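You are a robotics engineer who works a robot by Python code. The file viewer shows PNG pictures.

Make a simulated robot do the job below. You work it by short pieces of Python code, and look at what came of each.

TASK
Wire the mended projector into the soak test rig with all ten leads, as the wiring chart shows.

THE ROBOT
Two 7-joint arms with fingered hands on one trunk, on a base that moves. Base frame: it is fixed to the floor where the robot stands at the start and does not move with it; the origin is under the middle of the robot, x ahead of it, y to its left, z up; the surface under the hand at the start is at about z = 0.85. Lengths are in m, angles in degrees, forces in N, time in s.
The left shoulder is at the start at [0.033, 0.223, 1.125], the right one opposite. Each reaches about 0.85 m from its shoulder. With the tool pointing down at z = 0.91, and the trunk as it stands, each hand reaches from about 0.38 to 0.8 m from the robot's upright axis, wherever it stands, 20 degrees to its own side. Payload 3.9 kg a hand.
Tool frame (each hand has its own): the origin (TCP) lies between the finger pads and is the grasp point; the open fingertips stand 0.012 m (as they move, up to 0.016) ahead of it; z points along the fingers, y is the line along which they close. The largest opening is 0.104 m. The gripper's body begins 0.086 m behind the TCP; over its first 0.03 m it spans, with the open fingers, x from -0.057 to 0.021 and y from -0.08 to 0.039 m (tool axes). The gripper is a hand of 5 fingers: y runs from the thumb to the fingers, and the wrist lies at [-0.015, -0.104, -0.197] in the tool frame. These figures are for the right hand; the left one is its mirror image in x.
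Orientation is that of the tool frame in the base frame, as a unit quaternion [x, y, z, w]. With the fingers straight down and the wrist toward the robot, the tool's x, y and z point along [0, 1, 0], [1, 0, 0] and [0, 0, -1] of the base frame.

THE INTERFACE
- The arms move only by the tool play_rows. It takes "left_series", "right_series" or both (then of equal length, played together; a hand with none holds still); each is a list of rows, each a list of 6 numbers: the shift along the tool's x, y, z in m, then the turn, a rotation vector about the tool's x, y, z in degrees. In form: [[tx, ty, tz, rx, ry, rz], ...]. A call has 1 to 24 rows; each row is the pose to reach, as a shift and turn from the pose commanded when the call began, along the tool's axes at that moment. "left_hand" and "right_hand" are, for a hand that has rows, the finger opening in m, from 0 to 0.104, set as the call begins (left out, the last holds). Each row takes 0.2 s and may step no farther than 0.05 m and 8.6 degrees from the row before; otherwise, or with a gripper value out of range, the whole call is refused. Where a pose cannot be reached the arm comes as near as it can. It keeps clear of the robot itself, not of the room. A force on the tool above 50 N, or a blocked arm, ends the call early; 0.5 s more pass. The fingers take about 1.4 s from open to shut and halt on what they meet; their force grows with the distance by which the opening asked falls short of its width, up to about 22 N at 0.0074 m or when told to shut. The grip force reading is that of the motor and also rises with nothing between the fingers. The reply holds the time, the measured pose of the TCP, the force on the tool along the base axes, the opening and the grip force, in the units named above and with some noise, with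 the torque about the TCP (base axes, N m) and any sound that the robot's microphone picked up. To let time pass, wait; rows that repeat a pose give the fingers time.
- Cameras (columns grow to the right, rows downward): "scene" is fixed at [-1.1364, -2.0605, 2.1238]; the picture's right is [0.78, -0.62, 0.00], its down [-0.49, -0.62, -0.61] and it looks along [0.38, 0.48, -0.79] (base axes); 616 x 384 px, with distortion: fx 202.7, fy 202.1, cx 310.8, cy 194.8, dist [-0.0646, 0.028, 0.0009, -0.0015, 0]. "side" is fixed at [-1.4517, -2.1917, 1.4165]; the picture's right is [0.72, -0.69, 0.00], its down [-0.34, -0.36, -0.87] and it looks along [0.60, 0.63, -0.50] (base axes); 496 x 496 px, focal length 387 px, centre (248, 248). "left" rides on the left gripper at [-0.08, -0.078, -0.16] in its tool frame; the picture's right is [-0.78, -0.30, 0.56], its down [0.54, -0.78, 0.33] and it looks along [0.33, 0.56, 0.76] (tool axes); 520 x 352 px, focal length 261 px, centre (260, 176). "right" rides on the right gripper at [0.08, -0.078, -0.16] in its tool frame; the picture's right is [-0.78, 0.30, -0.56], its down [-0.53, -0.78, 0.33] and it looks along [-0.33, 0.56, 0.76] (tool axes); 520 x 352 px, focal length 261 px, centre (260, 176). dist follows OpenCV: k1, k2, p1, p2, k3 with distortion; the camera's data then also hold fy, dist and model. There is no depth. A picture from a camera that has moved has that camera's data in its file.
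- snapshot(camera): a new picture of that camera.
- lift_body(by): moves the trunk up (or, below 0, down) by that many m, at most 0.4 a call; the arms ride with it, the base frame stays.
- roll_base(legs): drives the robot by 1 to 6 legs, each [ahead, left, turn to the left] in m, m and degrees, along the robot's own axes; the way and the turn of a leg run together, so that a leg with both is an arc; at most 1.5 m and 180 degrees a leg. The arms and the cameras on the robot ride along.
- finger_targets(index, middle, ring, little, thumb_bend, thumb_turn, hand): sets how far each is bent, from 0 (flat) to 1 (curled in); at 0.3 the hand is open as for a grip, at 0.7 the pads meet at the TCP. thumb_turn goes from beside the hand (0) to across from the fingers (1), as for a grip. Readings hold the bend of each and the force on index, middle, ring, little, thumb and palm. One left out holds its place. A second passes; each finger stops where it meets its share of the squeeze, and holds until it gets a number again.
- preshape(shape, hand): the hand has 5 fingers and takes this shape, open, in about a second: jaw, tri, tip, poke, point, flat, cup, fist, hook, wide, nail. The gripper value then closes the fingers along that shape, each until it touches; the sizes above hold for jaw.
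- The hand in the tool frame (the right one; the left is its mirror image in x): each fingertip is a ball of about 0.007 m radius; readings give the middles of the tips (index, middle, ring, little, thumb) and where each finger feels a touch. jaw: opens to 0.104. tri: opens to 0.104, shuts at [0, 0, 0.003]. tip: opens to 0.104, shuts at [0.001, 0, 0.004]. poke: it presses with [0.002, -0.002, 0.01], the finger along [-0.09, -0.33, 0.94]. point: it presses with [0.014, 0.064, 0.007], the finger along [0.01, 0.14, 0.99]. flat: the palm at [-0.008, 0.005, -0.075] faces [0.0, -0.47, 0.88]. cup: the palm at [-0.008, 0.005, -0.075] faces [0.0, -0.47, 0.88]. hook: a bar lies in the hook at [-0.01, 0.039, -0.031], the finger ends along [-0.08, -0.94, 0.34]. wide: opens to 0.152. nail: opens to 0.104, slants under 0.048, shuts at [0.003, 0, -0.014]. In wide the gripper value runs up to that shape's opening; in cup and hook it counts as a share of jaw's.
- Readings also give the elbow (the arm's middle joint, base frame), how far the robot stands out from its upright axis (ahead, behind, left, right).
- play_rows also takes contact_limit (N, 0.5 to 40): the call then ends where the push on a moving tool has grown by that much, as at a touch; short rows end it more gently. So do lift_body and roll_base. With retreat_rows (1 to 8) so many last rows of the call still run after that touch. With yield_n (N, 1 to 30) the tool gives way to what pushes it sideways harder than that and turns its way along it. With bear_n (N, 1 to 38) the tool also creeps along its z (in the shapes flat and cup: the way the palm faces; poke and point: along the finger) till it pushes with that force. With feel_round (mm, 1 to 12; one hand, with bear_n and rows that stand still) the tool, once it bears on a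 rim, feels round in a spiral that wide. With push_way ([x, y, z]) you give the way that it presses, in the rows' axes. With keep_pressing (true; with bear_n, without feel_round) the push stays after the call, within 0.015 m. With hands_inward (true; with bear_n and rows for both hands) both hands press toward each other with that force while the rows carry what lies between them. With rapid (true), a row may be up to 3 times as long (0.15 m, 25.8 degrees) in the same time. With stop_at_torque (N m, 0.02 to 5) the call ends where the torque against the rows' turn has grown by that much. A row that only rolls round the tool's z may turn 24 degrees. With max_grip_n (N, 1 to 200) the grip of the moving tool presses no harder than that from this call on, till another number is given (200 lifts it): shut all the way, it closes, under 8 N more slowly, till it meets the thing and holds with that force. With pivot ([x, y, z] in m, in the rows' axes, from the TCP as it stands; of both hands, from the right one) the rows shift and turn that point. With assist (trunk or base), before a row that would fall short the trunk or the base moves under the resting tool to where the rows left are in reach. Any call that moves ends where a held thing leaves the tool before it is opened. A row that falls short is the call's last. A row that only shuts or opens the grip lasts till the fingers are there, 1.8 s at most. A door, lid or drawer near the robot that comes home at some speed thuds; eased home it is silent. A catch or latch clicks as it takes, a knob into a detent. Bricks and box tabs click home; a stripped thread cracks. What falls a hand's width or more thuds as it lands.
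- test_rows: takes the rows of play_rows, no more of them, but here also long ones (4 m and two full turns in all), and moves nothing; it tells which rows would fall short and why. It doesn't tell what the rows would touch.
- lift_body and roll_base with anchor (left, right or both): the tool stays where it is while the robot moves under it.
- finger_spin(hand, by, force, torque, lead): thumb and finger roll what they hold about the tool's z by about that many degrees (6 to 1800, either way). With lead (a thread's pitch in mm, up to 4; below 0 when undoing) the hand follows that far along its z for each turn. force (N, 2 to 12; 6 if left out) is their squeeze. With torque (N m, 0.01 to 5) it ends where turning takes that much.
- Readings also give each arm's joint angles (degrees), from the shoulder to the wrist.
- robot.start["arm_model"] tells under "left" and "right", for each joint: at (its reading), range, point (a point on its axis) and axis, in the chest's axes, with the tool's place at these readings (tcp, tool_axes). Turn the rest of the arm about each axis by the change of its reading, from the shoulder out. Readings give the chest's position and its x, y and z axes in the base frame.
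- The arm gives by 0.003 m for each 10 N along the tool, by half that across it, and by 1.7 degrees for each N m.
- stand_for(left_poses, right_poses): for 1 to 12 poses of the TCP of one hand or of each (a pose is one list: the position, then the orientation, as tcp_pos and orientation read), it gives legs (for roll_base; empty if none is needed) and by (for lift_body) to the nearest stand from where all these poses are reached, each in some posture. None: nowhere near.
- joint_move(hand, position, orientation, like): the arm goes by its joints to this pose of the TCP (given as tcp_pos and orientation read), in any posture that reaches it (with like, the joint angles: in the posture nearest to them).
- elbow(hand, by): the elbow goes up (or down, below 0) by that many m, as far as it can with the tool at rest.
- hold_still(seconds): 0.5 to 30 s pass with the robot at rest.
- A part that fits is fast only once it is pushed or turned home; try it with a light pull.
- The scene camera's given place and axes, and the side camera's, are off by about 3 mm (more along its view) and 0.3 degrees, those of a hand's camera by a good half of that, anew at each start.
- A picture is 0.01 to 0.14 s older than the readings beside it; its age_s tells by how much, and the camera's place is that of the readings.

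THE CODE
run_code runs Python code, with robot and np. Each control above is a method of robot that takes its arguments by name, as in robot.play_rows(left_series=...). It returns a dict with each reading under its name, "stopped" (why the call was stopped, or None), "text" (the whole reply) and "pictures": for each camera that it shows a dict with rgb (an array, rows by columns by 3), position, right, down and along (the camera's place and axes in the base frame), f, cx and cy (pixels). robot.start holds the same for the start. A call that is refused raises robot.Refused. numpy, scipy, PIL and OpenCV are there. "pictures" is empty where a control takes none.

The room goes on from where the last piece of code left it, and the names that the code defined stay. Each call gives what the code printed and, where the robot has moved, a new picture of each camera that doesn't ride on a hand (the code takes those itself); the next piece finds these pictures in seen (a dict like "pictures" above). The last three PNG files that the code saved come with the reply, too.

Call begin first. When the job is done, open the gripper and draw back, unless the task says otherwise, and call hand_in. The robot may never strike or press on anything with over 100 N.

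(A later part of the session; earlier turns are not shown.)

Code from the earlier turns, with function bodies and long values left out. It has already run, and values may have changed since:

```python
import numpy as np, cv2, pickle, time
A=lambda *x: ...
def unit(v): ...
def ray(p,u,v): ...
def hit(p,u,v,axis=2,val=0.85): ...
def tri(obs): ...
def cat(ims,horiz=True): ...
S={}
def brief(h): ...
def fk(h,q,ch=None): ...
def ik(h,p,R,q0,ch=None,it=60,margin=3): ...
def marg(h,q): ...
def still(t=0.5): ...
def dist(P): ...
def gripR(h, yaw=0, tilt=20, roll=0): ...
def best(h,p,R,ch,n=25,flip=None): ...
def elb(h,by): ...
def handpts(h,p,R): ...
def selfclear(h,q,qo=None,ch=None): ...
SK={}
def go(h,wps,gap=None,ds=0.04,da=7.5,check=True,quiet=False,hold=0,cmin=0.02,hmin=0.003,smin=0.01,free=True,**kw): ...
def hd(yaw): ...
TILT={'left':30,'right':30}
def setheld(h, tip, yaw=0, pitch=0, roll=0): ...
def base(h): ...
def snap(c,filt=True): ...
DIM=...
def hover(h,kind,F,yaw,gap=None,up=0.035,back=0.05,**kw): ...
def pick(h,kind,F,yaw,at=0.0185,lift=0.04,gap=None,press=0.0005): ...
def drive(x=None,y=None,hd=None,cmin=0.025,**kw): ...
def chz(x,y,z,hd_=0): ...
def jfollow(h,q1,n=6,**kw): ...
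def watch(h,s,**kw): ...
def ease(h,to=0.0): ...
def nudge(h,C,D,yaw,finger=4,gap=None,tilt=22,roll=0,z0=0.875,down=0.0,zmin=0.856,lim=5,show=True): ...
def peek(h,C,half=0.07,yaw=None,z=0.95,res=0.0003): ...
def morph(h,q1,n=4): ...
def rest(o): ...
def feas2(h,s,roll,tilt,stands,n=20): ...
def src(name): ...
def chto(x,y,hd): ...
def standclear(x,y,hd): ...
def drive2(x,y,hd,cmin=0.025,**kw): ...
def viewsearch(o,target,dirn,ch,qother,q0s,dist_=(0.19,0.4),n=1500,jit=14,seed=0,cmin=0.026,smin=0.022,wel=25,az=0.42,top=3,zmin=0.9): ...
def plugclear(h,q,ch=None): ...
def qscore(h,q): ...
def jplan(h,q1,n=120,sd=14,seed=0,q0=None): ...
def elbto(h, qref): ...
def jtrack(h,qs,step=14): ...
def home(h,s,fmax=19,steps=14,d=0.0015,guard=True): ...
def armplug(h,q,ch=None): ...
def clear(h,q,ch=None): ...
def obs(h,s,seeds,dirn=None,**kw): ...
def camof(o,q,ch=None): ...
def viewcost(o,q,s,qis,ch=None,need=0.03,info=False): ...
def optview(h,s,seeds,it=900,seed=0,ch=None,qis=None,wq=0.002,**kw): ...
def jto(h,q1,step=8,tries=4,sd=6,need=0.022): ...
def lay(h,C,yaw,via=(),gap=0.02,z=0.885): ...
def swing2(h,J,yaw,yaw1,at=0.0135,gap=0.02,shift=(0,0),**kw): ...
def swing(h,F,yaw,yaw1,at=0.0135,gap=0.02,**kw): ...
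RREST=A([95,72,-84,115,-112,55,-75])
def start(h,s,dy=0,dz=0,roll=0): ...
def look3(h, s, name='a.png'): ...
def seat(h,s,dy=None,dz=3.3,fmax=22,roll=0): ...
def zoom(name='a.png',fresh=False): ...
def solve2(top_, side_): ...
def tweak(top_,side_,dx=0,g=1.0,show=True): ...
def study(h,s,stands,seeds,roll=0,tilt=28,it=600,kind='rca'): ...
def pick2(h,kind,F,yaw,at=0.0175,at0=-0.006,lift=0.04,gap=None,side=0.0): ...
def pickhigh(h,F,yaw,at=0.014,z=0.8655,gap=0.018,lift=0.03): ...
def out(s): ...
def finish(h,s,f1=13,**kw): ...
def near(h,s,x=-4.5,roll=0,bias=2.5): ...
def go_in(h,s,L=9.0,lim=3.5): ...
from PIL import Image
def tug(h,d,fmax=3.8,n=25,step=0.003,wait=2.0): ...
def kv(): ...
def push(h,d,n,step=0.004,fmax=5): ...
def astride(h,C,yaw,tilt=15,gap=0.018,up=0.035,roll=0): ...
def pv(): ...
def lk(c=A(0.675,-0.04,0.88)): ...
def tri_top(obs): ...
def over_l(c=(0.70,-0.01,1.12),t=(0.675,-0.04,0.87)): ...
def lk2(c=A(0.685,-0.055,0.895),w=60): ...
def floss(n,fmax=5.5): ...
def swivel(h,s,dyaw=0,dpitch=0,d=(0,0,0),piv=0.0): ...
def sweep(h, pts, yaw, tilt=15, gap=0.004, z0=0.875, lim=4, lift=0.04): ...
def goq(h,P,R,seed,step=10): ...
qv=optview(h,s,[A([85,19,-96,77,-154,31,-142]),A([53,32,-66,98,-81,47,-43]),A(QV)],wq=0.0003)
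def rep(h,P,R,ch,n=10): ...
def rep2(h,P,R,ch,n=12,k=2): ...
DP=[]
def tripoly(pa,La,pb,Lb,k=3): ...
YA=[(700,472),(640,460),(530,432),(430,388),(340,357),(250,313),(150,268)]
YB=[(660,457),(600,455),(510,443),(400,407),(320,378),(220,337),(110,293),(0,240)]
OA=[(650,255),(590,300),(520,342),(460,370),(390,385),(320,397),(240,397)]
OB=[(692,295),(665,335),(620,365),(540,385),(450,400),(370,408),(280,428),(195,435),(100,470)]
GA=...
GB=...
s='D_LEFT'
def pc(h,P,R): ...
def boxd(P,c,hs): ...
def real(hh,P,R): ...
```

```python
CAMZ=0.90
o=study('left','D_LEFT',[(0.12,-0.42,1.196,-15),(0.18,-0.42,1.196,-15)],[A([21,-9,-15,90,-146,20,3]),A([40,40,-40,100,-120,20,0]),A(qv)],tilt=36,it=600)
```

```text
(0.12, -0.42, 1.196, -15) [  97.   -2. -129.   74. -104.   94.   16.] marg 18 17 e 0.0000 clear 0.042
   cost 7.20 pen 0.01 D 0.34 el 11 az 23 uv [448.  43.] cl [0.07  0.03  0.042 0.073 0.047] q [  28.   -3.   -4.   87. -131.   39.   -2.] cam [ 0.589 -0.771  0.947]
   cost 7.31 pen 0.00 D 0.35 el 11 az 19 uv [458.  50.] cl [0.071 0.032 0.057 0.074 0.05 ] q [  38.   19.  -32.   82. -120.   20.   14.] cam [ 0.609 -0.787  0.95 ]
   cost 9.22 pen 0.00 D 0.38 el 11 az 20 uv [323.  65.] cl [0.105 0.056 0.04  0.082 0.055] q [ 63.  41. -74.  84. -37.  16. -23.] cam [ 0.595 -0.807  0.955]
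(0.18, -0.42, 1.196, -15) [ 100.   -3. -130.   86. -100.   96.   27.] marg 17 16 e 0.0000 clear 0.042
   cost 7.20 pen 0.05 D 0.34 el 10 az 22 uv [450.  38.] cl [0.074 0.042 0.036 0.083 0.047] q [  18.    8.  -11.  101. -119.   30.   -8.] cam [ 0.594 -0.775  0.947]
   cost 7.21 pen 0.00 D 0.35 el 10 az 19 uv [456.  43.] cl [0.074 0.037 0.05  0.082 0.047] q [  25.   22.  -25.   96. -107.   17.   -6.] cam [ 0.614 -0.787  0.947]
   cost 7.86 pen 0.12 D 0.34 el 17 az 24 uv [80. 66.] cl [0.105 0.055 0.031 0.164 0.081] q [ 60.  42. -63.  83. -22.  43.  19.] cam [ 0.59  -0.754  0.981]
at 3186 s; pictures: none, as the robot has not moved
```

```python
print([ (p,round(float(dist(A([p]))[0]),3)) for p in [(0.3,-0.9,0.9),(0.3,-0.9,0.7),(0.3,-0.9,0.5),(0.6,-0.9,0.8),(0.6,-0.8,0.9),(0.2,-1.1,0.8),(0.0,-0.9,0.6)]])
for st,q1,qo in o: print(st,[p.round(2) for p in fk('right',qo,chz(*st))[2]])
h='left'
for st in [(0.02,-0.40,20),(0.02,-0.40,10),(0.02,-0.40,0),(0.02,-0.41,-15),(0.07,-0.41,0)]:
    ch=chz(st[0],st[1],1.196,st[2]); print(st)
    for P,yw,t in [((0.411,-0.091,0.8625),-88,35),((0.411,-0.091,0.8625),-80,35),((0.47,-0.42,0.90),-60,35)]:
        print('   ',P,yw,rep2(h,A(P),gripR(h,yw,t),ch))
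```

```text
[((0.3, -0.9, 0.9), 0.298), ((0.3, -0.9, 0.7), 0.294), ((0.3, -0.9, 0.5), 0.294), ((0.6, -0.9, 0.8), 0.28), ((0.6, -0.8, 0.9), 0.187), ((0.2, -1.1, 0.8), 0.516), ((0.0, -0.9, 0.6), 0.48)]
(0.12, -0.42, 1.196, -15) [array([ 0.1 , -0.57,  1.2 ]), array([ 0.08, -0.64,  1.2 ]), array([ 0.13, -0.65,  1.11]), array([ 0.25, -0.67,  0.91]), array([ 0.34, -0.68,  0.93]), array([ 0.53, -0.72,  1.01]), array([ 0.58, -0.7 ,  1.01])]
(0.18, -0.42, 1.196, -15) [array([ 0.16, -0.57,  1.2 ]), array([ 0.14, -0.64,  1.2 ]), array([ 0.17, -0.66,  1.1 ]), array([ 0.24, -0.71,  0.89]), array([ 0.33, -0.71,  0.91]), array([ 0.52, -0.72,  1.  ]), array([ 0.57, -0.7 ,  1.  ])]
(0.02, -0.4, 20)
    (0.411, -0.091, 0.8625) -88 [  44.   55.  -59.  100.  -97.   39. -158.] m14 c0.040 | [  87.   56. -116.  100.  110.  -13.   16.] m31 c0.040
    (0.411, -0.091, 0.8625) -80 [  21.   40.  -24.  105. -118.   57. -152.] m20 c0.042 | [  85.   58. -115.  105.   64.  -13.   65.] m32 c0.042
    (0.47, -0.42, 0.9) -60 [  81.    3. -106.  104. -156.   71.  -39.] m8 c0.077 | [ 59.   5. -86. 104.  13. -79. 118.] m28 c0.077
(0.02, -0.4, 10)
    (0.411, -0.091, 0.8625) -88 [  86.   71. -117.  108.  -85.   11. -152.] m20 c0.040 | [  93.   70. -126.  108.   99.   -8.   26.] m21 c0.040
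    (0.411, -0.091, 0.8625) -80 [  55.   74.  -82.  112. -120.   20. -119.] m32 c0.042 | [  82.   73. -113.  112.   49.  -13.   78.] m32 c0.042
    (0.47, -0.42, 0.9) -60 [  80.   13. -105.  111. -158.   78.  -35.] m6 c0.077 | [ 57.  14. -82. 111.  10. -85. 121.] m30 c0.077
(0.02, -0.4, 0)
    (0.411, -0.091, 0.8625) -88 [  81.   87. -115.  114.  -94.    9. -146.] m26 c0.040 | [  83.   87. -117.  114.   87.   -9.   34.] m30 c0.040
    (0.411, -0.091, 0.8625) -80 [  73.   88. -108.  119. -146.   12.  -90.] m18 c0.042 | [  78.   88. -113.  119.   33.  -12.   91.] m25 c0.042
    (0.47, -0.42, 0.9) -60 [  81.   22. -107.  118. -159.   83.  -29.] m5 c0.077 | [ 54.  23. -79. 118.   8. -90. 125.] m25 c0.077
(0.02, -0.41, -15)
    (0.411, -0.091, 0.8625) -88 [  66.  108. -110.  119.   12.    3.  107.] m25 c0.040 | [  50.  107.  -98.  119. -117.   -7. -121.] m25 c0.040
    (0.411, -0.091, 0.8625) -80 [  58.  108. -106.  123.  129.    9.   -5.] m21 c0.042 | [  78.  111. -120.  123.    3.   -6.  117.] m21 c0.042
    (0.47, -0.42, 0.9) -60 [  91.   34. -121.  129. -158.   87.  -12.] m6 c0.077 | [ 48.  39. -75. 129.   6. -96. 132.] m15 c0.077
(0.07, -0.41, 0)
    (0.411, -0.091, 0.8625) -88 [  5.  96. -47. 120. -35.   1. 154.] m18 c0.040 | [  87.   96. -124.  120.   92.   -9.   24.] m23 c0.040
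    (0.411, -0.091, 0.8625) -80 [  94.   97. -131.  124. -143.   11.  -98.] m16 c0.042 | [  81.   96. -120.  124.   28.  -10.   91.] m20 c0.042
    (0.47, -0.42, 0.9) -60 [  89.   18. -118.  127. -158.   87.  -15.] m6 c0.077 | [ 52.  25. -83. 127.   5. -97. 129.] m17 c0.077
at 3186 s; pictures: none, as the robot has not moved
```

```python
jto('right',A(RREST),step=12)
sc,sd=snap('scene'),snap('side')
for a,b in [((327,158),(275,211)),((336,218),(312,292))]:
    try: print(tri([(sc,*a),(sd,*b)]))
    except Exception as e: print(e)
h='left'; TILT[h]=35; F=(0.4115,-0.106); yw=-84
seedW=A([60,57,-80,102,-100,30,-148])
R=gripR(h,yw,35); P=A(F[0],F[1],0.8625+0.075)-hd(yw)*0.05
print(np.round(ik(h,A(0.411,-0.089,0.8625),R,seedW)[0]))
goq(h,P,R,seedW); brief(h)
Ff=hover(h,'rca',F,yw,gap=0.022)
```

```text
via [  96.   57.  -95.  116. -123.   80.  -78.] score 0.090 cap 0.045
right tcp [ 0.5993 -0.464   1.1062] F [0.8 0.6 0.5] gap 0.0188 gf 0.1 ff [0.1, 0.0, 0.1, 0.0, 0.0, 0.1] elb [ 0.33 -0.85  1.2 ] q [96.0, 72.1, -84.9, 115.3, -111.9, 55.0, -74.9] stop: None
(array([ 0.2765, -0.6788,  0.4083]), [array([0.1, 0. ]), array([-0.2, -0. ])])
(array([-0.135 , -1.433 ,  0.4122]), [array([-0.7, -0.2]), array([1.6, 0.3])])
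[  59.   58.  -79.  101.  -97.   28. -147.]
target [  66.   64.  -76.  104.  -87.   36. -152.] 0.0001 20
  via [  82.   63.  -93.  101.  -88.   33. -146.] score 0.059 cap 0.045
left tcp [ 0.4052 -0.0562  0.9394] F [0.6 0.3 0.7] gap 0.0212 gf 0.0 ff [0.1, 0.1, 0.0, 0.0, 0.1, 0.1] elb [-0.    0.14  1.13] q [65.8, 64.6, -75.7, 104.2, -87.2, 36.3, -151.6] stop: None
left tcp [ 0.4059 -0.057   0.9375] F [-0.2  0.3  0. ] gap 0.0212 gf 0.1 ff [0.1, 0.0, 0.0, 0.1, 0.0, 0.1] elb [-0.    0.13  1.13] q [65.7, 64.4, -75.8, 104.0, -87.2, 36.1, -151.8] stop: None
left tcp [ 0.4053 -0.0572  0.8968] F [ 0.4 -0.  -0.8] gap 0.0212 gf 0.1 ff [0.0, 0.0, 0.1, 0.0, 0.1, 0.0] elb [0.   0.13 1.11] q [61.4, 62.5, -76.8, 100.7, -87.0, 32.2, -155.8] stop: None
  plug front [ 0.4117 -0.1054  0.8561] yaw -91.2 score 188 []
at 3202 s; pictures: scene, side, a.png
```

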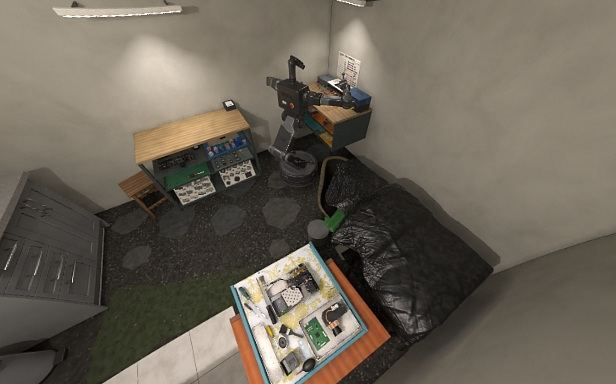

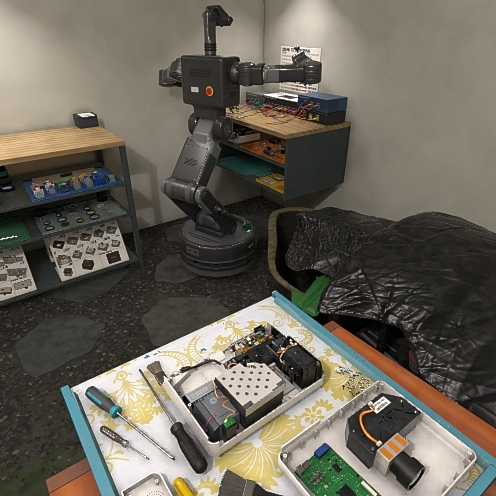

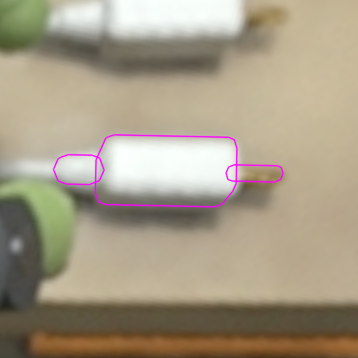

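```python
F,yaw=Ff[0],Ff[1]; yw=-89
C=A(F[0],F[1],0)-hd(yaw)*0.017+A(-0.001,0,0)
pick(h,'rca',C+hd(yw)*0.017,yw,at=0.017,gap=0.020,press=0.0005,lift=0.03).save('a.png')
setheld(h,(30,-1.5,-5.5),yaw=-1); brief(h)
```

```text
>> stopped in row 9 (left hand): the force on the tool changed by as much as was asked; the commanded pose now lies on the row's line, as far along as the tool got
left tcp [ 0.4122 -0.0856  0.8635] F [-0.5  0.   1.1] gap 0.0197 gf 0.1 ff [0.1, 0.0, 0.1, 0.0, 1.1, 0.0] elb [0.02 0.12 1.09] q [58.0, 57.2, -76.9, 96.9, -85.0, 31.3, -163.0] stop: stopped in row 9 (left hand): the force on the tool changed by as much as was asked; the commanded pose now lies on the row's line, as far along as the tool got
left tcp [ 0.4121 -0.0852  0.8632] F [-0.4 -0.   1.6] gap 0.0074 gf 3.4 ff [3.3, 0.0, 0.1, 0.1, 4.4, 0.0] elb [0.02 0.12 1.09] q [58.0, 57.2, -76.9, 96.9, -85.0, 31.2, -163.2] stop: None
left tcp [ 0.4118 -0.0856  0.8614] F [-0.2 -0.1 -0.6] gap 0.0082 gf 9.8 ff [8.7, 0.0, 0.0, 0.0, 9.3, 0.1] elb [0.02 0.12 1.09] q [57.9, 57.2, -76.9, 96.9, -85.0, 31.2, -163.2] stop: None
left tcp [ 0.41   -0.0876  0.8902] F [-0.   0.1  0.6] gap 0.0083 gf 10.2 ff [8.9, 0.0, 0.0, 0.1, 9.0, 0.0] elb [0.02 0.12 1.1 ] q [60.5, 58.8, -76.1, 100.2, -86.3, 33.7, -159.1] stop: None
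left tcp [ 0.4101 -0.0873  0.8901] F [-0.8  0.6 -0.2] gap 0.0083 gf 9.5 ff [9.0, 0.0, 0.0, 0.0, 9.0, 0.0] elb [0.02 0.12 1.1 ] q [60.5, 58.8, -76.1, 100.2, -86.3, 33.7, -159.1] stop: None
at 3212 s; pictures: scene, side, a.png
```

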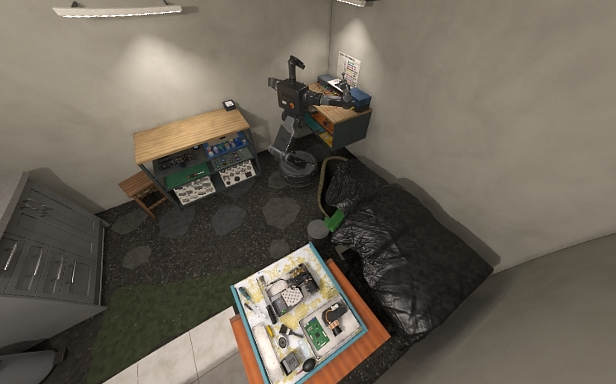

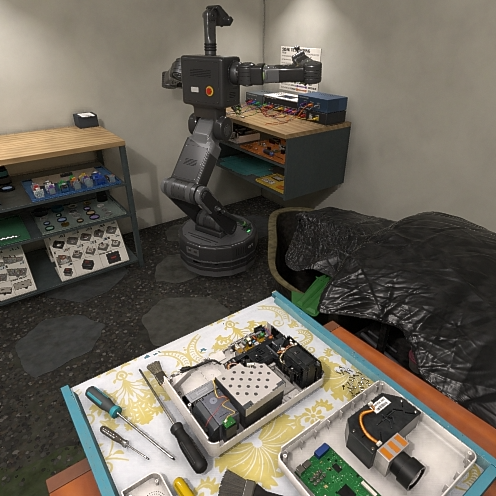

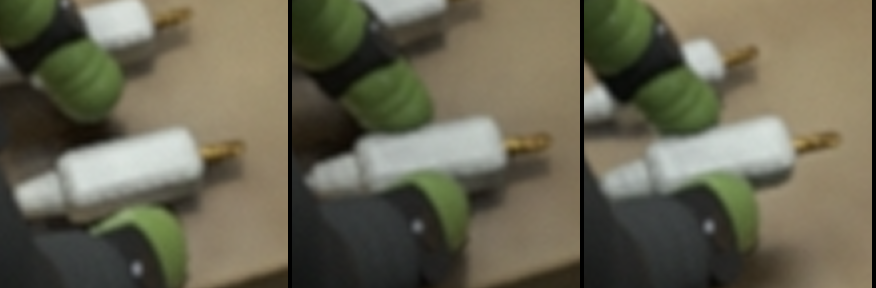

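```python
r=go(h,[(A(0.415,-0.14,0.897),gripR(h,-80,35)),(A(0.425,-0.20,0.90),gripR(h,-65,35)),(A(0.435,-0.25,0.905),gripR(h,-50,35))],ds=0.008,da=4,contact_limit=2.5); still(); brief(h)
print(standclear(0.02,-0.41,-15))
cat([Image.fromarray(snap(k)['rgb']).resize((910,616),Image.LANCZOS) for k in('left','right')]).save('a.png')
```

```text
left tcp [ 0.4356 -0.2499  0.9055] F [-0.1  0.5 -0.2] gap 0.0093 gf 9.9 ff [9.5, 0.0, 0.1, 0.0, 9.5, 0.0] elb [0.14 0.05 1.06] q [64.4, 32.8, -88.4, 121.4, -163.7, 76.1, -54.0] stop: None
left tcp [ 0.4358 -0.2501  0.9057] F [-0.3 -0.  -0.5] gap 0.0093 gf 10.0 ff [9.5, 0.0, 0.0, 0.0, 9.5, 0.1] elb [0.14 0.05 1.06] q [64.4, 32.7, -88.3, 121.3, -163.6, 76.1, -54.1] stop: None
   left clear 0.046 tcp [ 0.444 -0.524  0.906] elb [ 0.38 -0.11  1.06]
   right clear 0.148 tcp [ 0.456 -0.793  1.108] elb [ 0.01 -0.96  1.21]
[np.float64(0.04644201967076323), np.float64(0.14796086334743117)]
at 3220 s; pictures: scene, side, a.png
```

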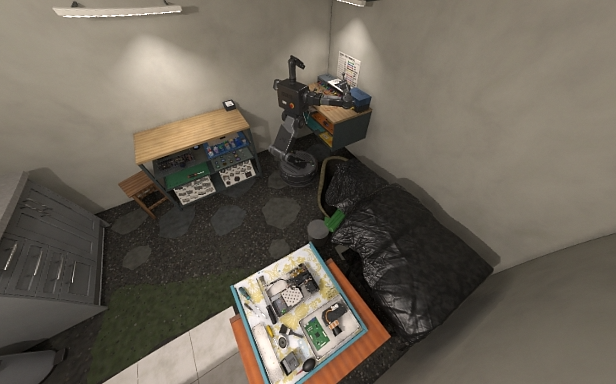

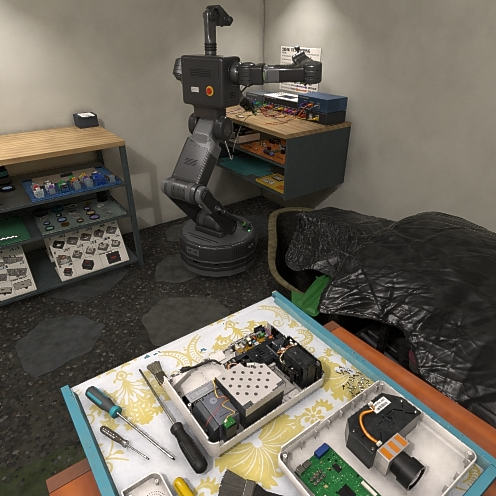

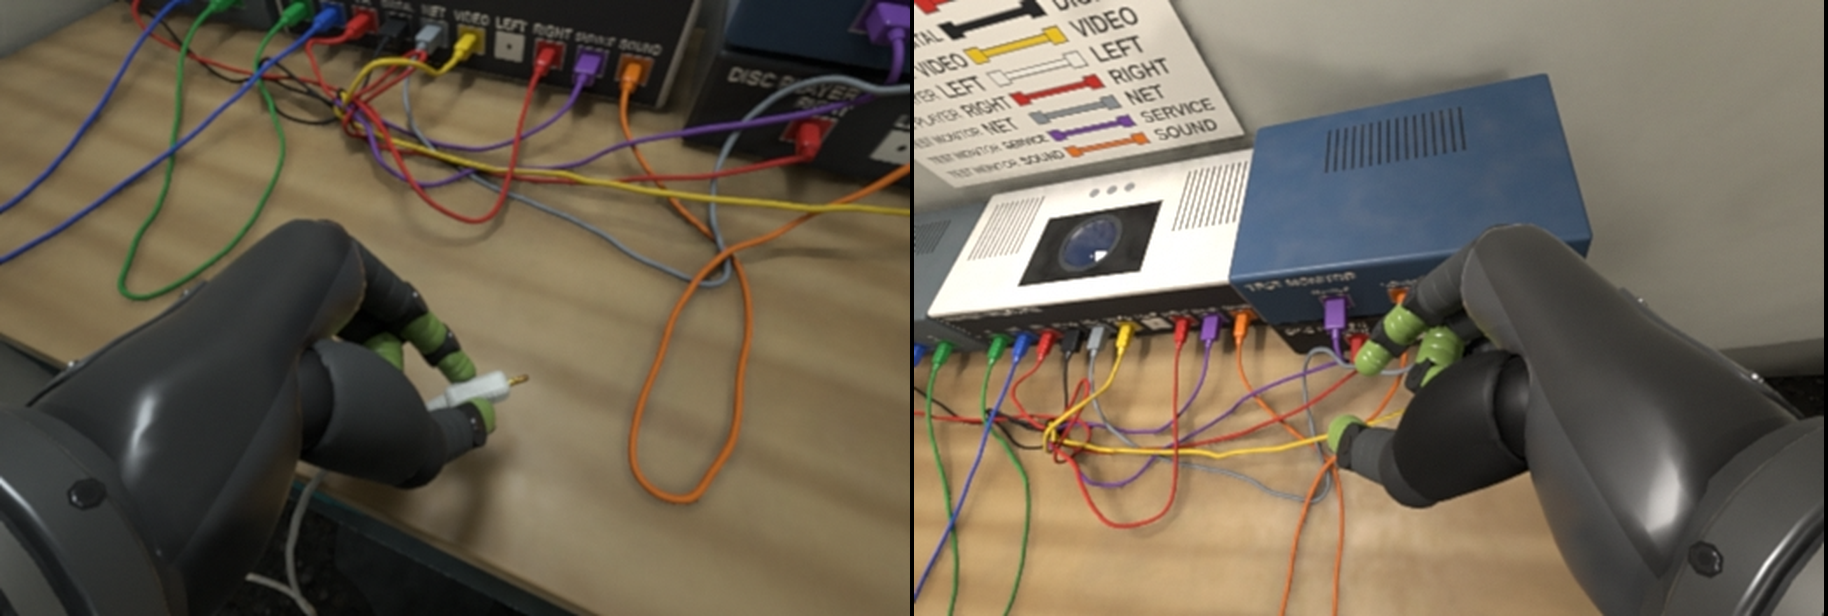

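```python
print(S['text'][-400:] if 'text' in S else [k for k in S])
sd=snap('side'); sc=snap('scene')
cat([Image.fromarray(sd['rgb'][90:230,190:300]).resize((770,980),Image.BICUBIC),Image.fromarray(sc['rgb'][90:160,280:340]).resize((840,980),Image.BICUBIC)]).save('a.png')
Image.fromarray(snap('left')['rgb']).resize((1300,880),Image.BICUBIC).save('b.png')
```

```text
-0.0003, -0.0182, 0.0033]]
right_joint angles: [98.6, 72.1, -88.0, 115.2, -111.7, 54.2, -74.6]
right_elbow: [0.2198, -0.885, 1.2085]
trunk travel left (down, up): [-0.309, 0.083]
robot x, y, heading: [-0.0284, -0.399, 12.8]
stands out: [0.555, 0.362, 0.443, 0.598]
chest position: [-0.0516, -0.4062, 1.1945]
chest axes: [[0.9744, 0.2232, -0.0268], [-0.2232, 0.9748, 0.0012], [0.0264, 0.0048, 0.9996]]
at 3223 s; pictures: a.png, b.png
```

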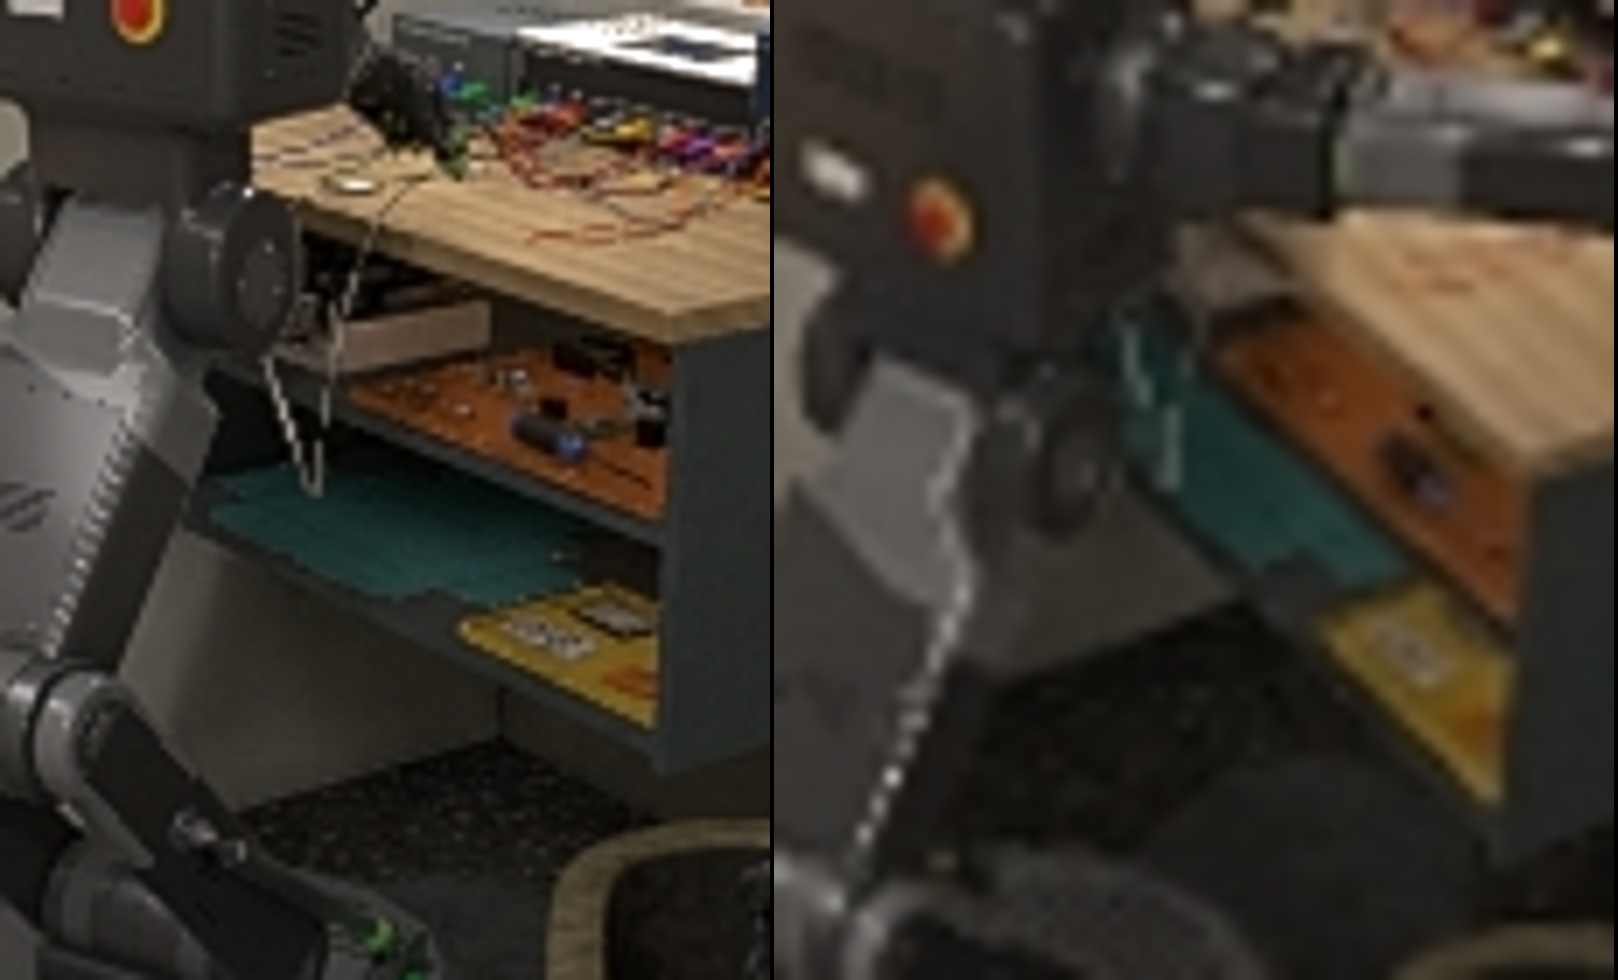

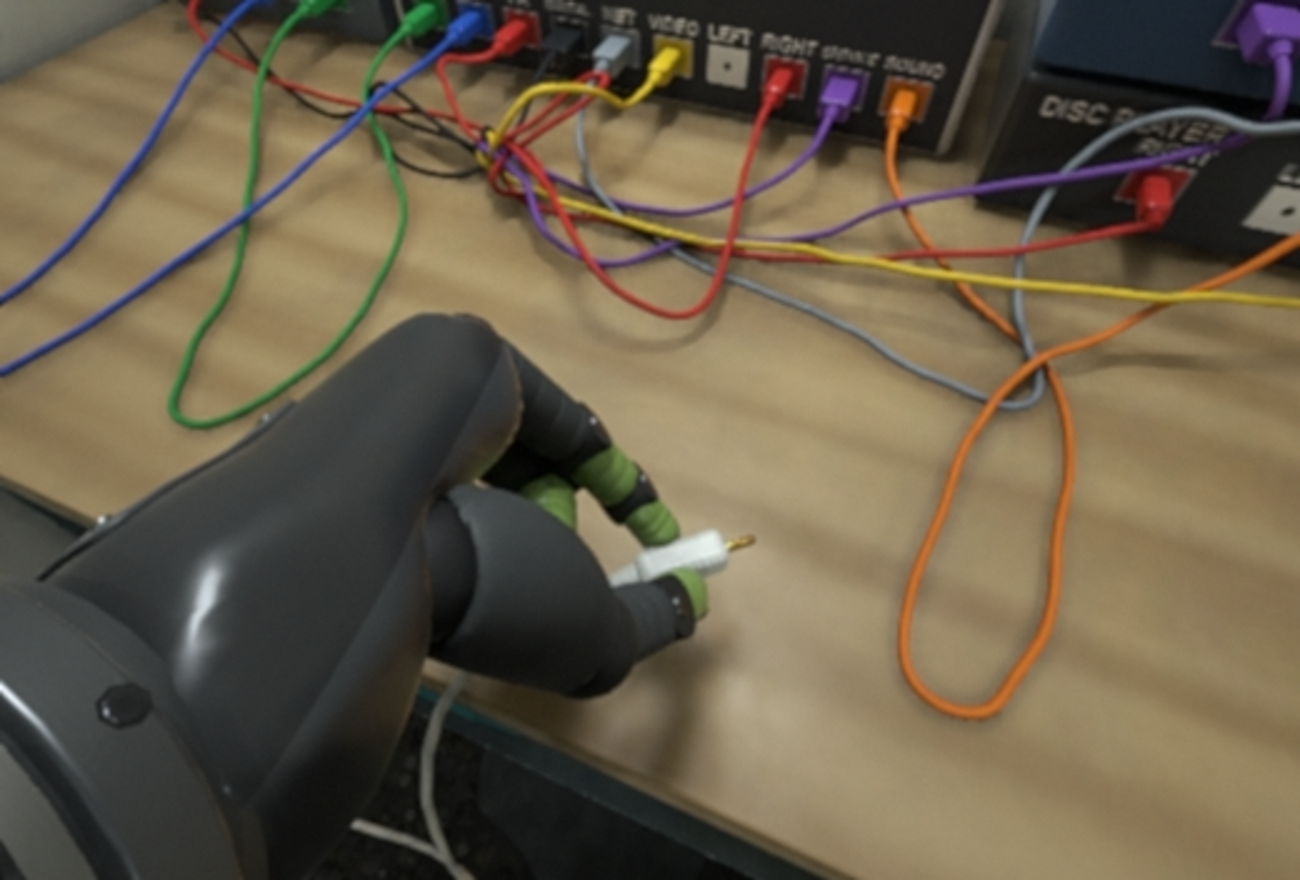

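```python
def sidecrop(name='a.png'):
    sd=snap('side'); sc=snap('scene')
    cat([Image.fromarray(sd['rgb'][90:200,200:310]).resize((770,770),Image.BICUBIC),Image.fromarray(snap('left')['rgb']).resize((1138,770),Image.BICUBIC)]).save(name)
elb(h,0.10)
r=go(h,[(A(0.47,-0.26,0.92),gripR(h,-48,35)),(A(0.53,-0.275,0.93),gripR(h,-45,35))],ds=0.005,da=4,contact_limit=2.5); still(1.0); brief(h)
sidecrop()
```

```text
left tcp [ 0.4354 -0.2499  0.9052] F [ 0.4 -0.5 -0.7] gap 0.0093 gf 10.2 ff [9.5, 0.0, 0.1, 0.1, 9.5, 0.0] elb [0.18 0.05 1.16] q [87.4, 29.1, -113.2, 121.6, -159.6, 69.4, -32.8] stop: None
left tcp [ 0.5285 -0.275   0.9295] F [-0.6 -0.1  0.2] gap 0.0093 gf 10.1 ff [9.4, 0.0, 0.0, 0.0, 9.5, 0.0] elb [ 0.23 -0.    1.17] q [89.6, 17.1, -107.8, 102.4, -148.3, 66.7, -37.0] stop: None
left tcp [ 0.5286 -0.2744  0.9297] F [ 0.1 -0.1 -0.4] gap 0.0093 gf 10.0 ff [9.5, 0.0, 0.0, 0.0, 9.4, 0.1] elb [ 0.23 -0.    1.17] q [89.6, 17.1, -107.8, 102.4, -148.4, 66.8, -37.0] stop: None
at 3232 s; pictures: scene, side, a.png
```

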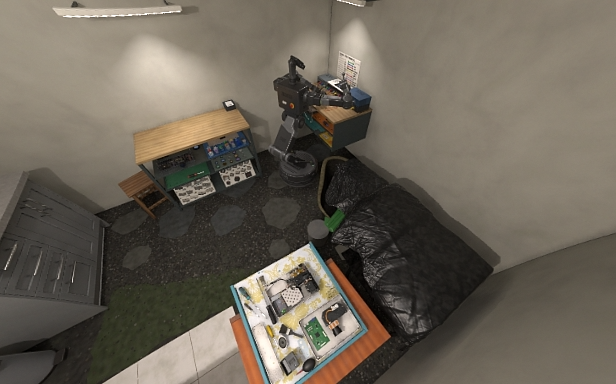

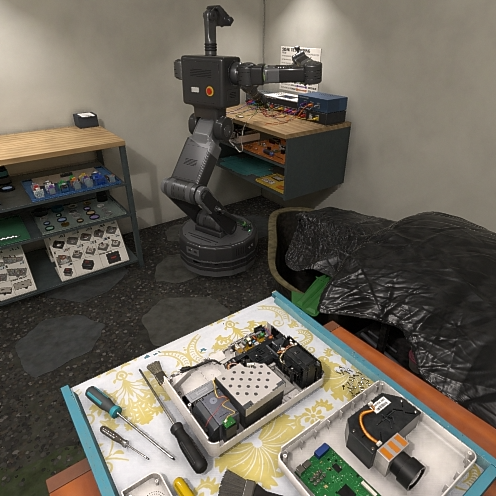

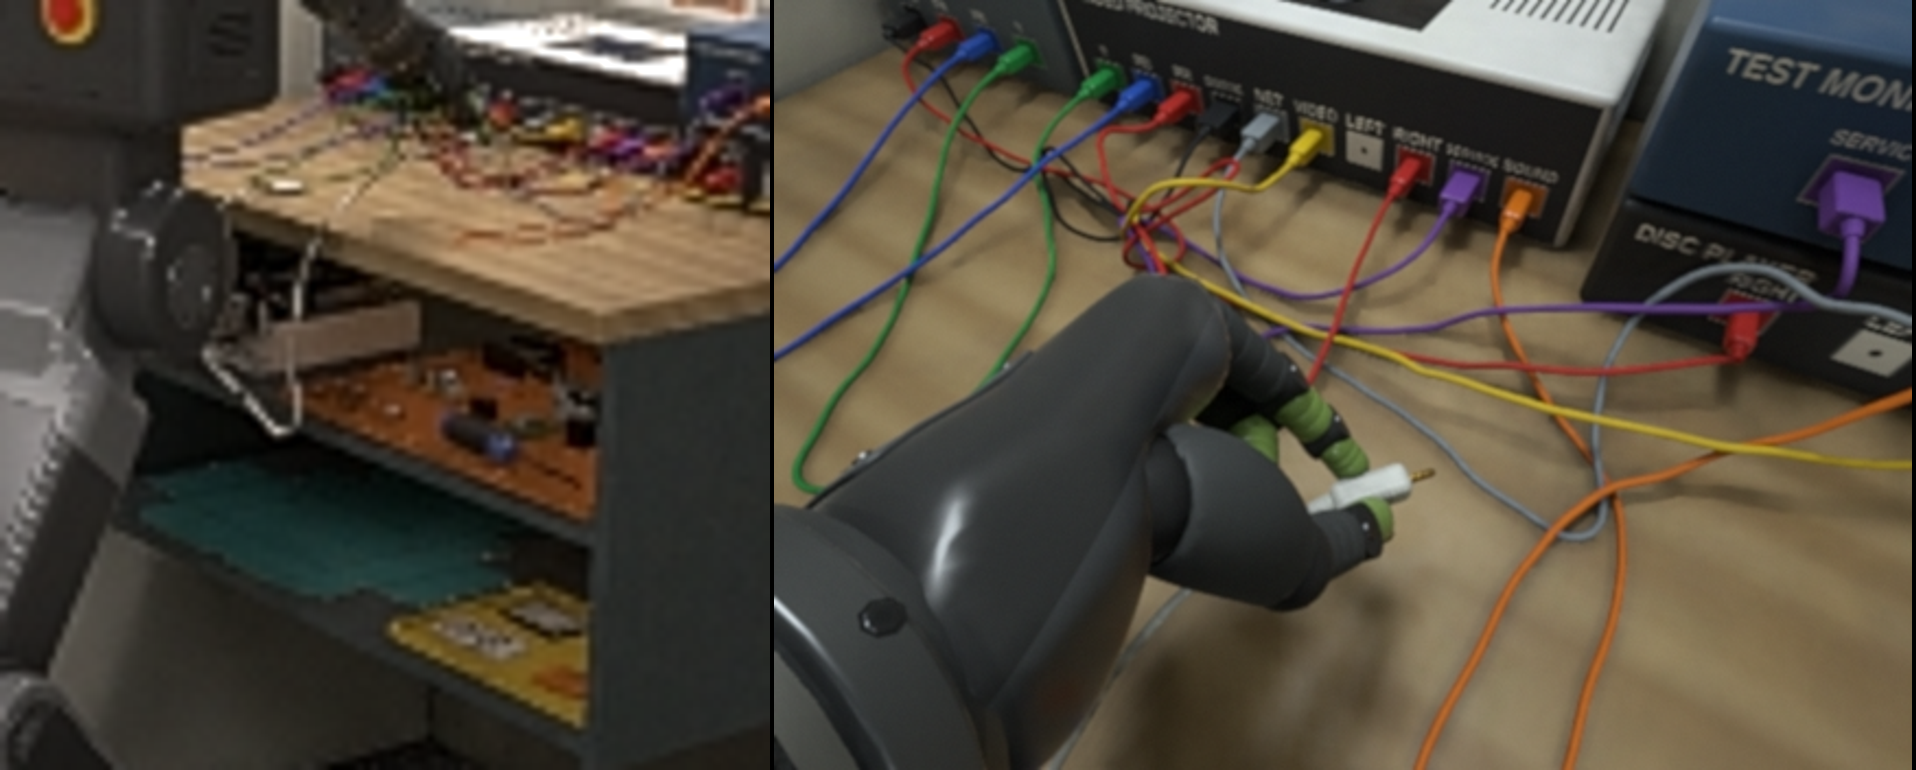

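```python
q=A(S['left_joint angles']); P,R=base(h)
for st,PP,yw in [((0.02,-0.40,10),P,-45),((0.02,-0.41,0),P,-45),((0.02,-0.41,-8),P,-45),((0.02,-0.41,-8),A(0.55,-0.36,0.925),-35),((0.02,-0.41,-8),A(0.575,-0.44,0.915),-18),((0.07,-0.415,-8),A(0.575,-0.44,0.915),-18),((0.12,-0.42,-8),A(0.575,-0.44,0.915),-18),((0.12,-0.42,-15),A(0.575,-0.44,0.915),-18),((0.12,-0.42,-15),A(0.61,-0.465,0.91),0),((0.12,-0.42,-15),A(0.68,-0.461,0.89),0),((0.12,-0.42,-15),A(0.715,-0.461,0.89),0)]:
    ch=chz(st[0],st[1],1.195,st[2]); q,e=ik(h,PP,gripR(h,yw,35),q,ch); print(st,PP.round(2),q.round(),'%.4f m%.0f c%.3f self %.3f'%(e,marg(h,q),clear(h,q,ch),selfclear(h,q,None,ch)))
```

```text
(0.02, -0.4, 10) [ 0.53 -0.27  0.93] [  90.   28. -109.  111. -151.   73.  -32.] 0.0001 m13 c0.107 self 0.230
(0.02, -0.41, 0) [ 0.53 -0.27  0.93] [  91.   42. -111.  120. -153.   77.  -28.] 0.0000 m11 c0.107 self 0.316
(0.02, -0.41, -8) [ 0.53 -0.27  0.93] [  91.   52. -113.  126. -155.   80.  -25.] 0.0001 m9 c0.107 self 0.379
(0.02, -0.41, -8) [ 0.55 -0.36  0.92] [  88.   30. -107.  113. -147.   94.  -15.] 0.0000 m17 c0.102 self 0.280
(0.02, -0.41, -8) [ 0.57 -0.44  0.92] [  83.    8. -102.   87. -139.  105.   -8.] 0.0000 m10 c0.092 self 0.184
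(0.07, -0.415, -8) [ 0.57 -0.44  0.92] [  82.   10. -102.   98. -138.  112.   -1.] 0.0000 m3 c0.092 self 0.189
(0.12, -0.42, -8) [ 0.57 -0.44  0.92] [  89.    7. -111.  106. -127.  111.   13.] 0.0001 m4 c0.092 self 0.203
(0.12, -0.42, -15) [ 0.57 -0.44  0.92] [  91.   13. -113.  112. -124.  112.   20.] 0.0000 m3 c0.092 self 0.250
(0.12, -0.42, -15) [ 0.61 -0.46  0.91] [  91.    4. -113.   89. -112.  112.   23.] 0.0000 m3 c0.087 self 0.181
(0.12, -0.42, -15) [ 0.68 -0.46  0.89] [  89.    3. -115.   75. -116.  104.   12.] 0.0000 m11 c0.067 self 0.179
(0.12, -0.42, -15) [ 0.72 -0.46  0.89] [  89.    2. -116.   67. -117.  100.    5.] 0.0000 m15 c0.043 self 0.182
at 3232 s; pictures: none, as the robot has not moved
```

```python
drive(0.02,-0.41,0,anchor='left'); brief(h)
r=go(h,[(A(0.545,-0.34,0.928),gripR(h,-40,35))],ds=0.006,da=4,contact_limit=2.5)
if not r['stopped']:
    drive(0.03,-0.42,-15,anchor='left'); brief(h); elb(h,0.04)
    r=go(h,[(A(0.56,-0.42,0.922),gripR(h,-30,35)),(A(0.595,-0.46,0.915),gripR(h,-15,35))],ds=0.006,da=4,contact_limit=2.5); still(1.0); brief(h)
sidecrop()
```

```text
base [ 0.018  -0.4087  0.35  ] None [0.555, 0.365, 0.5, 0.598]
left tcp [ 0.5277 -0.2719  0.9296] F [0.4 0.  0.2] gap 0.0062 gf 10.1 ff [8.6, 0.1, 0.0, 0.0, 8.8, 0.1] elb [0.29 0.02 1.19] q [92.3, 41.9, -111.7, 119.3, -151.4, 75.5, -28.5] stop: None
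left tcp [ 0.5451 -0.3394  0.9298] F [-0.9  0.4 -0.5] gap 0.0057 gf 9.7 ff [8.5, 0.2, 0.0, 0.0, 8.5, 0.1] elb [ 0.33 -0.06  1.17] q [89.6, 27.3, -107.8, 110.6, -147.7, 84.4, -23.3] stop: None
base [  0.0298  -0.4219 -14.95  ] None [0.555, 0.366, 0.525, 0.597]
left tcp [ 0.544  -0.3407  0.9289] F [ 0.7 -0.4  0.6] gap 0.0067 gf 9.6 ff [9.5, 0.0, 0.0, 0.1, 9.5, 0.0] elb [ 0.39 -0.05  1.18] q [90.6, 47.8, -111.1, 126.3, -150.0, 91.8, -15.7] stop: None
left tcp [ 0.5442 -0.3406  0.9288] F [ 0.1  0.4 -0.2] gap 0.0068 gf 10.0 ff [9.5, 0.0, 0.0, 0.0, 9.5, 0.0] elb [ 0.4  -0.07  1.22] q [101.5, 43.9, -123.9, 126.3, -146.1, 87.1, -8.0] stop: None
left tcp [ 0.5952 -0.4611  0.9159] F [0.2 0.5 0.2] gap 0.0094 gf 10.4 ff [9.5, 0.0, 0.1, 0.1, 9.5, 0.0] elb [ 0.43 -0.24  1.18] q [91.5, 12.4, -111.8, 88.4, -126.5, 101.3, 1.5] stop: None
left tcp [ 0.5954 -0.461   0.9163] F [-0.9 -1.4  1. ] gap 0.0082 gf 10.1 ff [9.3, 0.0, 0.0, 0.0, 9.4, 0.1] elb [ 0.43 -0.25  1.18] q [91.5, 12.4, -111.8, 88.5, -126.6, 101.3, 1.5] stop: None
at 3253 s; pictures: scene, side, a.png
```

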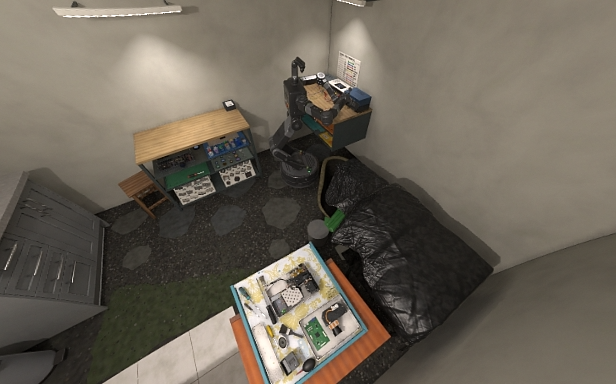

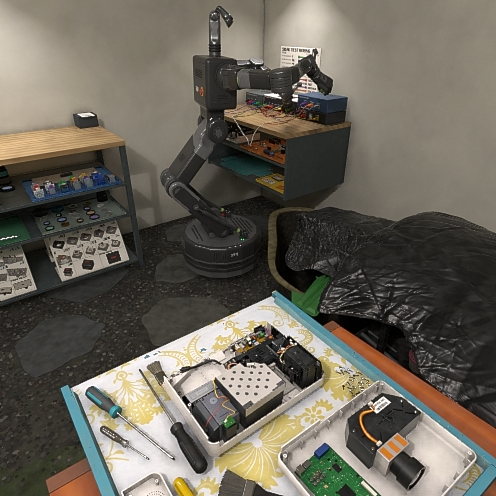

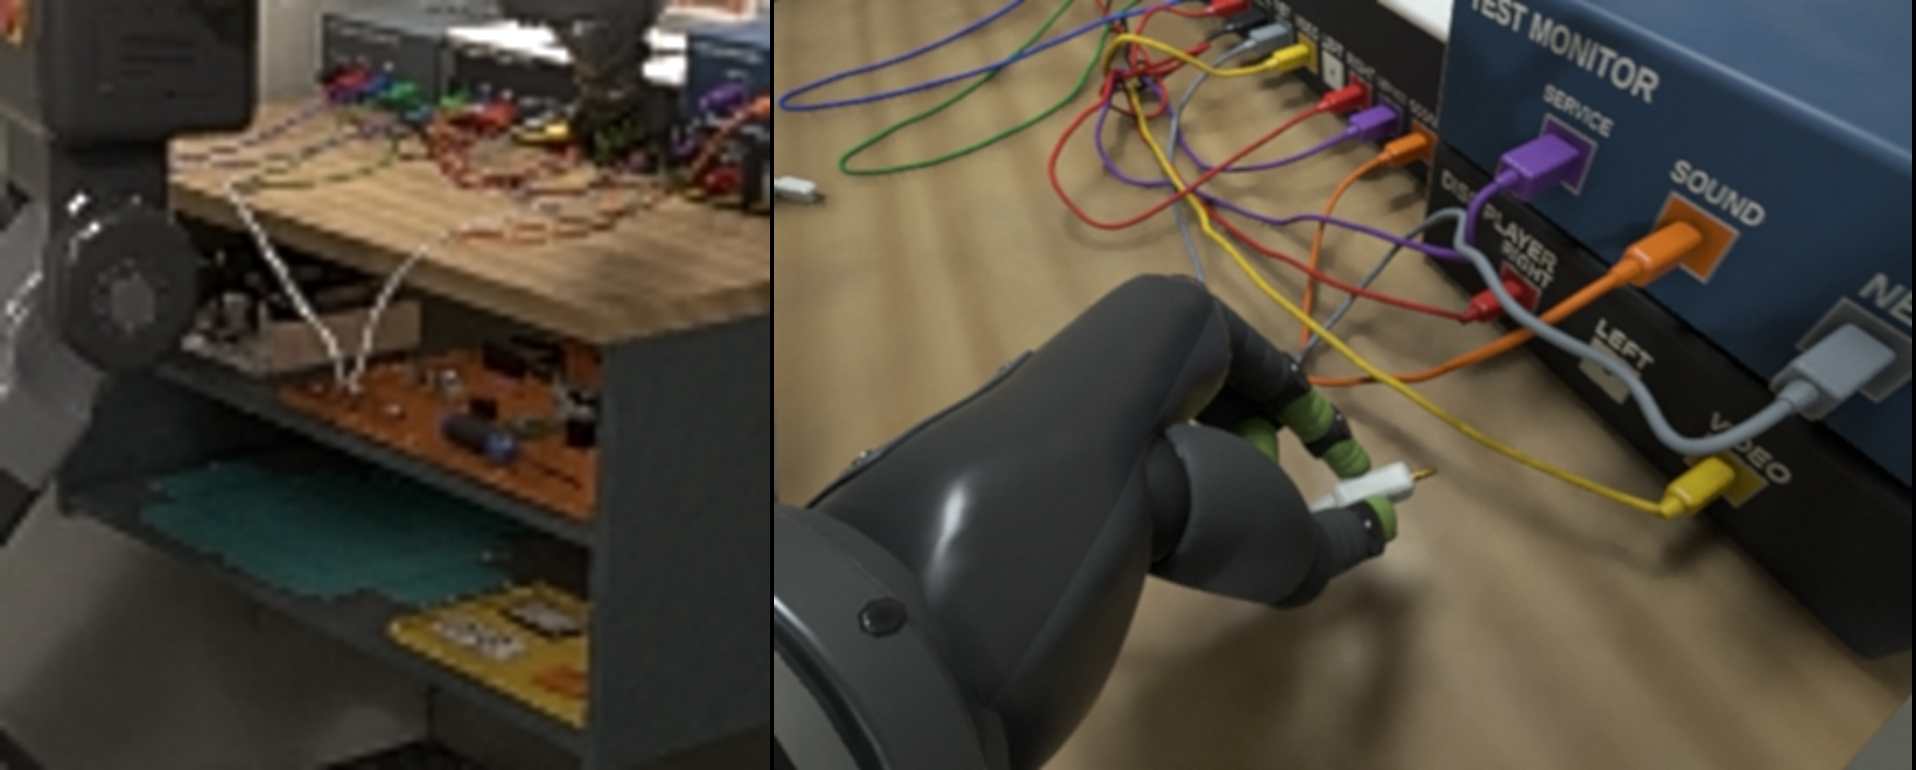

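```python
p=snap(h); print(hit(p,19,88.5,val=0.856),hit(p,2,83,val=0.856))
lay(h,(0.592,-0.461),-18).save('b.png'); brief(h); still(1.0)
go(h,(A(0.53,-0.40,0.96),gripR(h,-35,33)),quiet=True); still(); sidecrop()
```

```text
[ 0.4239 -0.0584  0.856 ] [ 0.4031 -0.0286  0.856 ]
left tcp [ 0.5922 -0.461   0.8844] F [-0.4 -0.7  0.2] gap 0.0082 gf 10.0 ff [9.4, 0.1, 0.0, 0.0, 9.4, 0.1] elb [ 0.43 -0.24  1.17] q [88.9, 12.5, -114.0, 88.7, -129.9, 98.0, 2.4] stop: None
  >> stopped in row 10 (left hand): the force on the tool changed by as much as was asked; the commanded pose now lies on the row's line, as far along as the tool got
left tcp [ 0.5929 -0.461   0.862 ] F [0.3 0.2 1.3] gap 0.0072 gf 12.8 ff [12.4, 0.0, 0.1, 0.1, 12.6, 0.1] elb [ 0.43 -0.25  1.15] q [86.5, 11.5, -115.3, 86.3, -131.5, 96.3, 3.3] stop: stopped in row 10 (left hand): the force on the tool changed by as much as was asked; the commanded pose now lies on the row's line, as far along as the tool got
left tcp [ 0.5928 -0.4606  0.8615] F [0.5 0.3 1.1] gap 0.0188 gf 2.1 ff [2.8, 0.1, 0.0, 0.0, 2.9, 0.1] elb [ 0.43 -0.25  1.15] q [86.4, 11.5, -115.3, 86.3, -131.5, 96.3, 3.3] stop: None
left tcp [ 0.5636 -0.4527  0.9014] F [-0.3 -0.4 -0.9] gap 0.0184 gf 0.0 ff [0.0, 0.0, 0.0, 0.0, 0.0, 0.0] elb [ 0.43 -0.23  1.18] q [90.5, 14.4, -113.2, 96.7, -128.5, 102.5, 6.2] stop: None
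at 3266 s; pictures: scene, side, b.png, a.png
```

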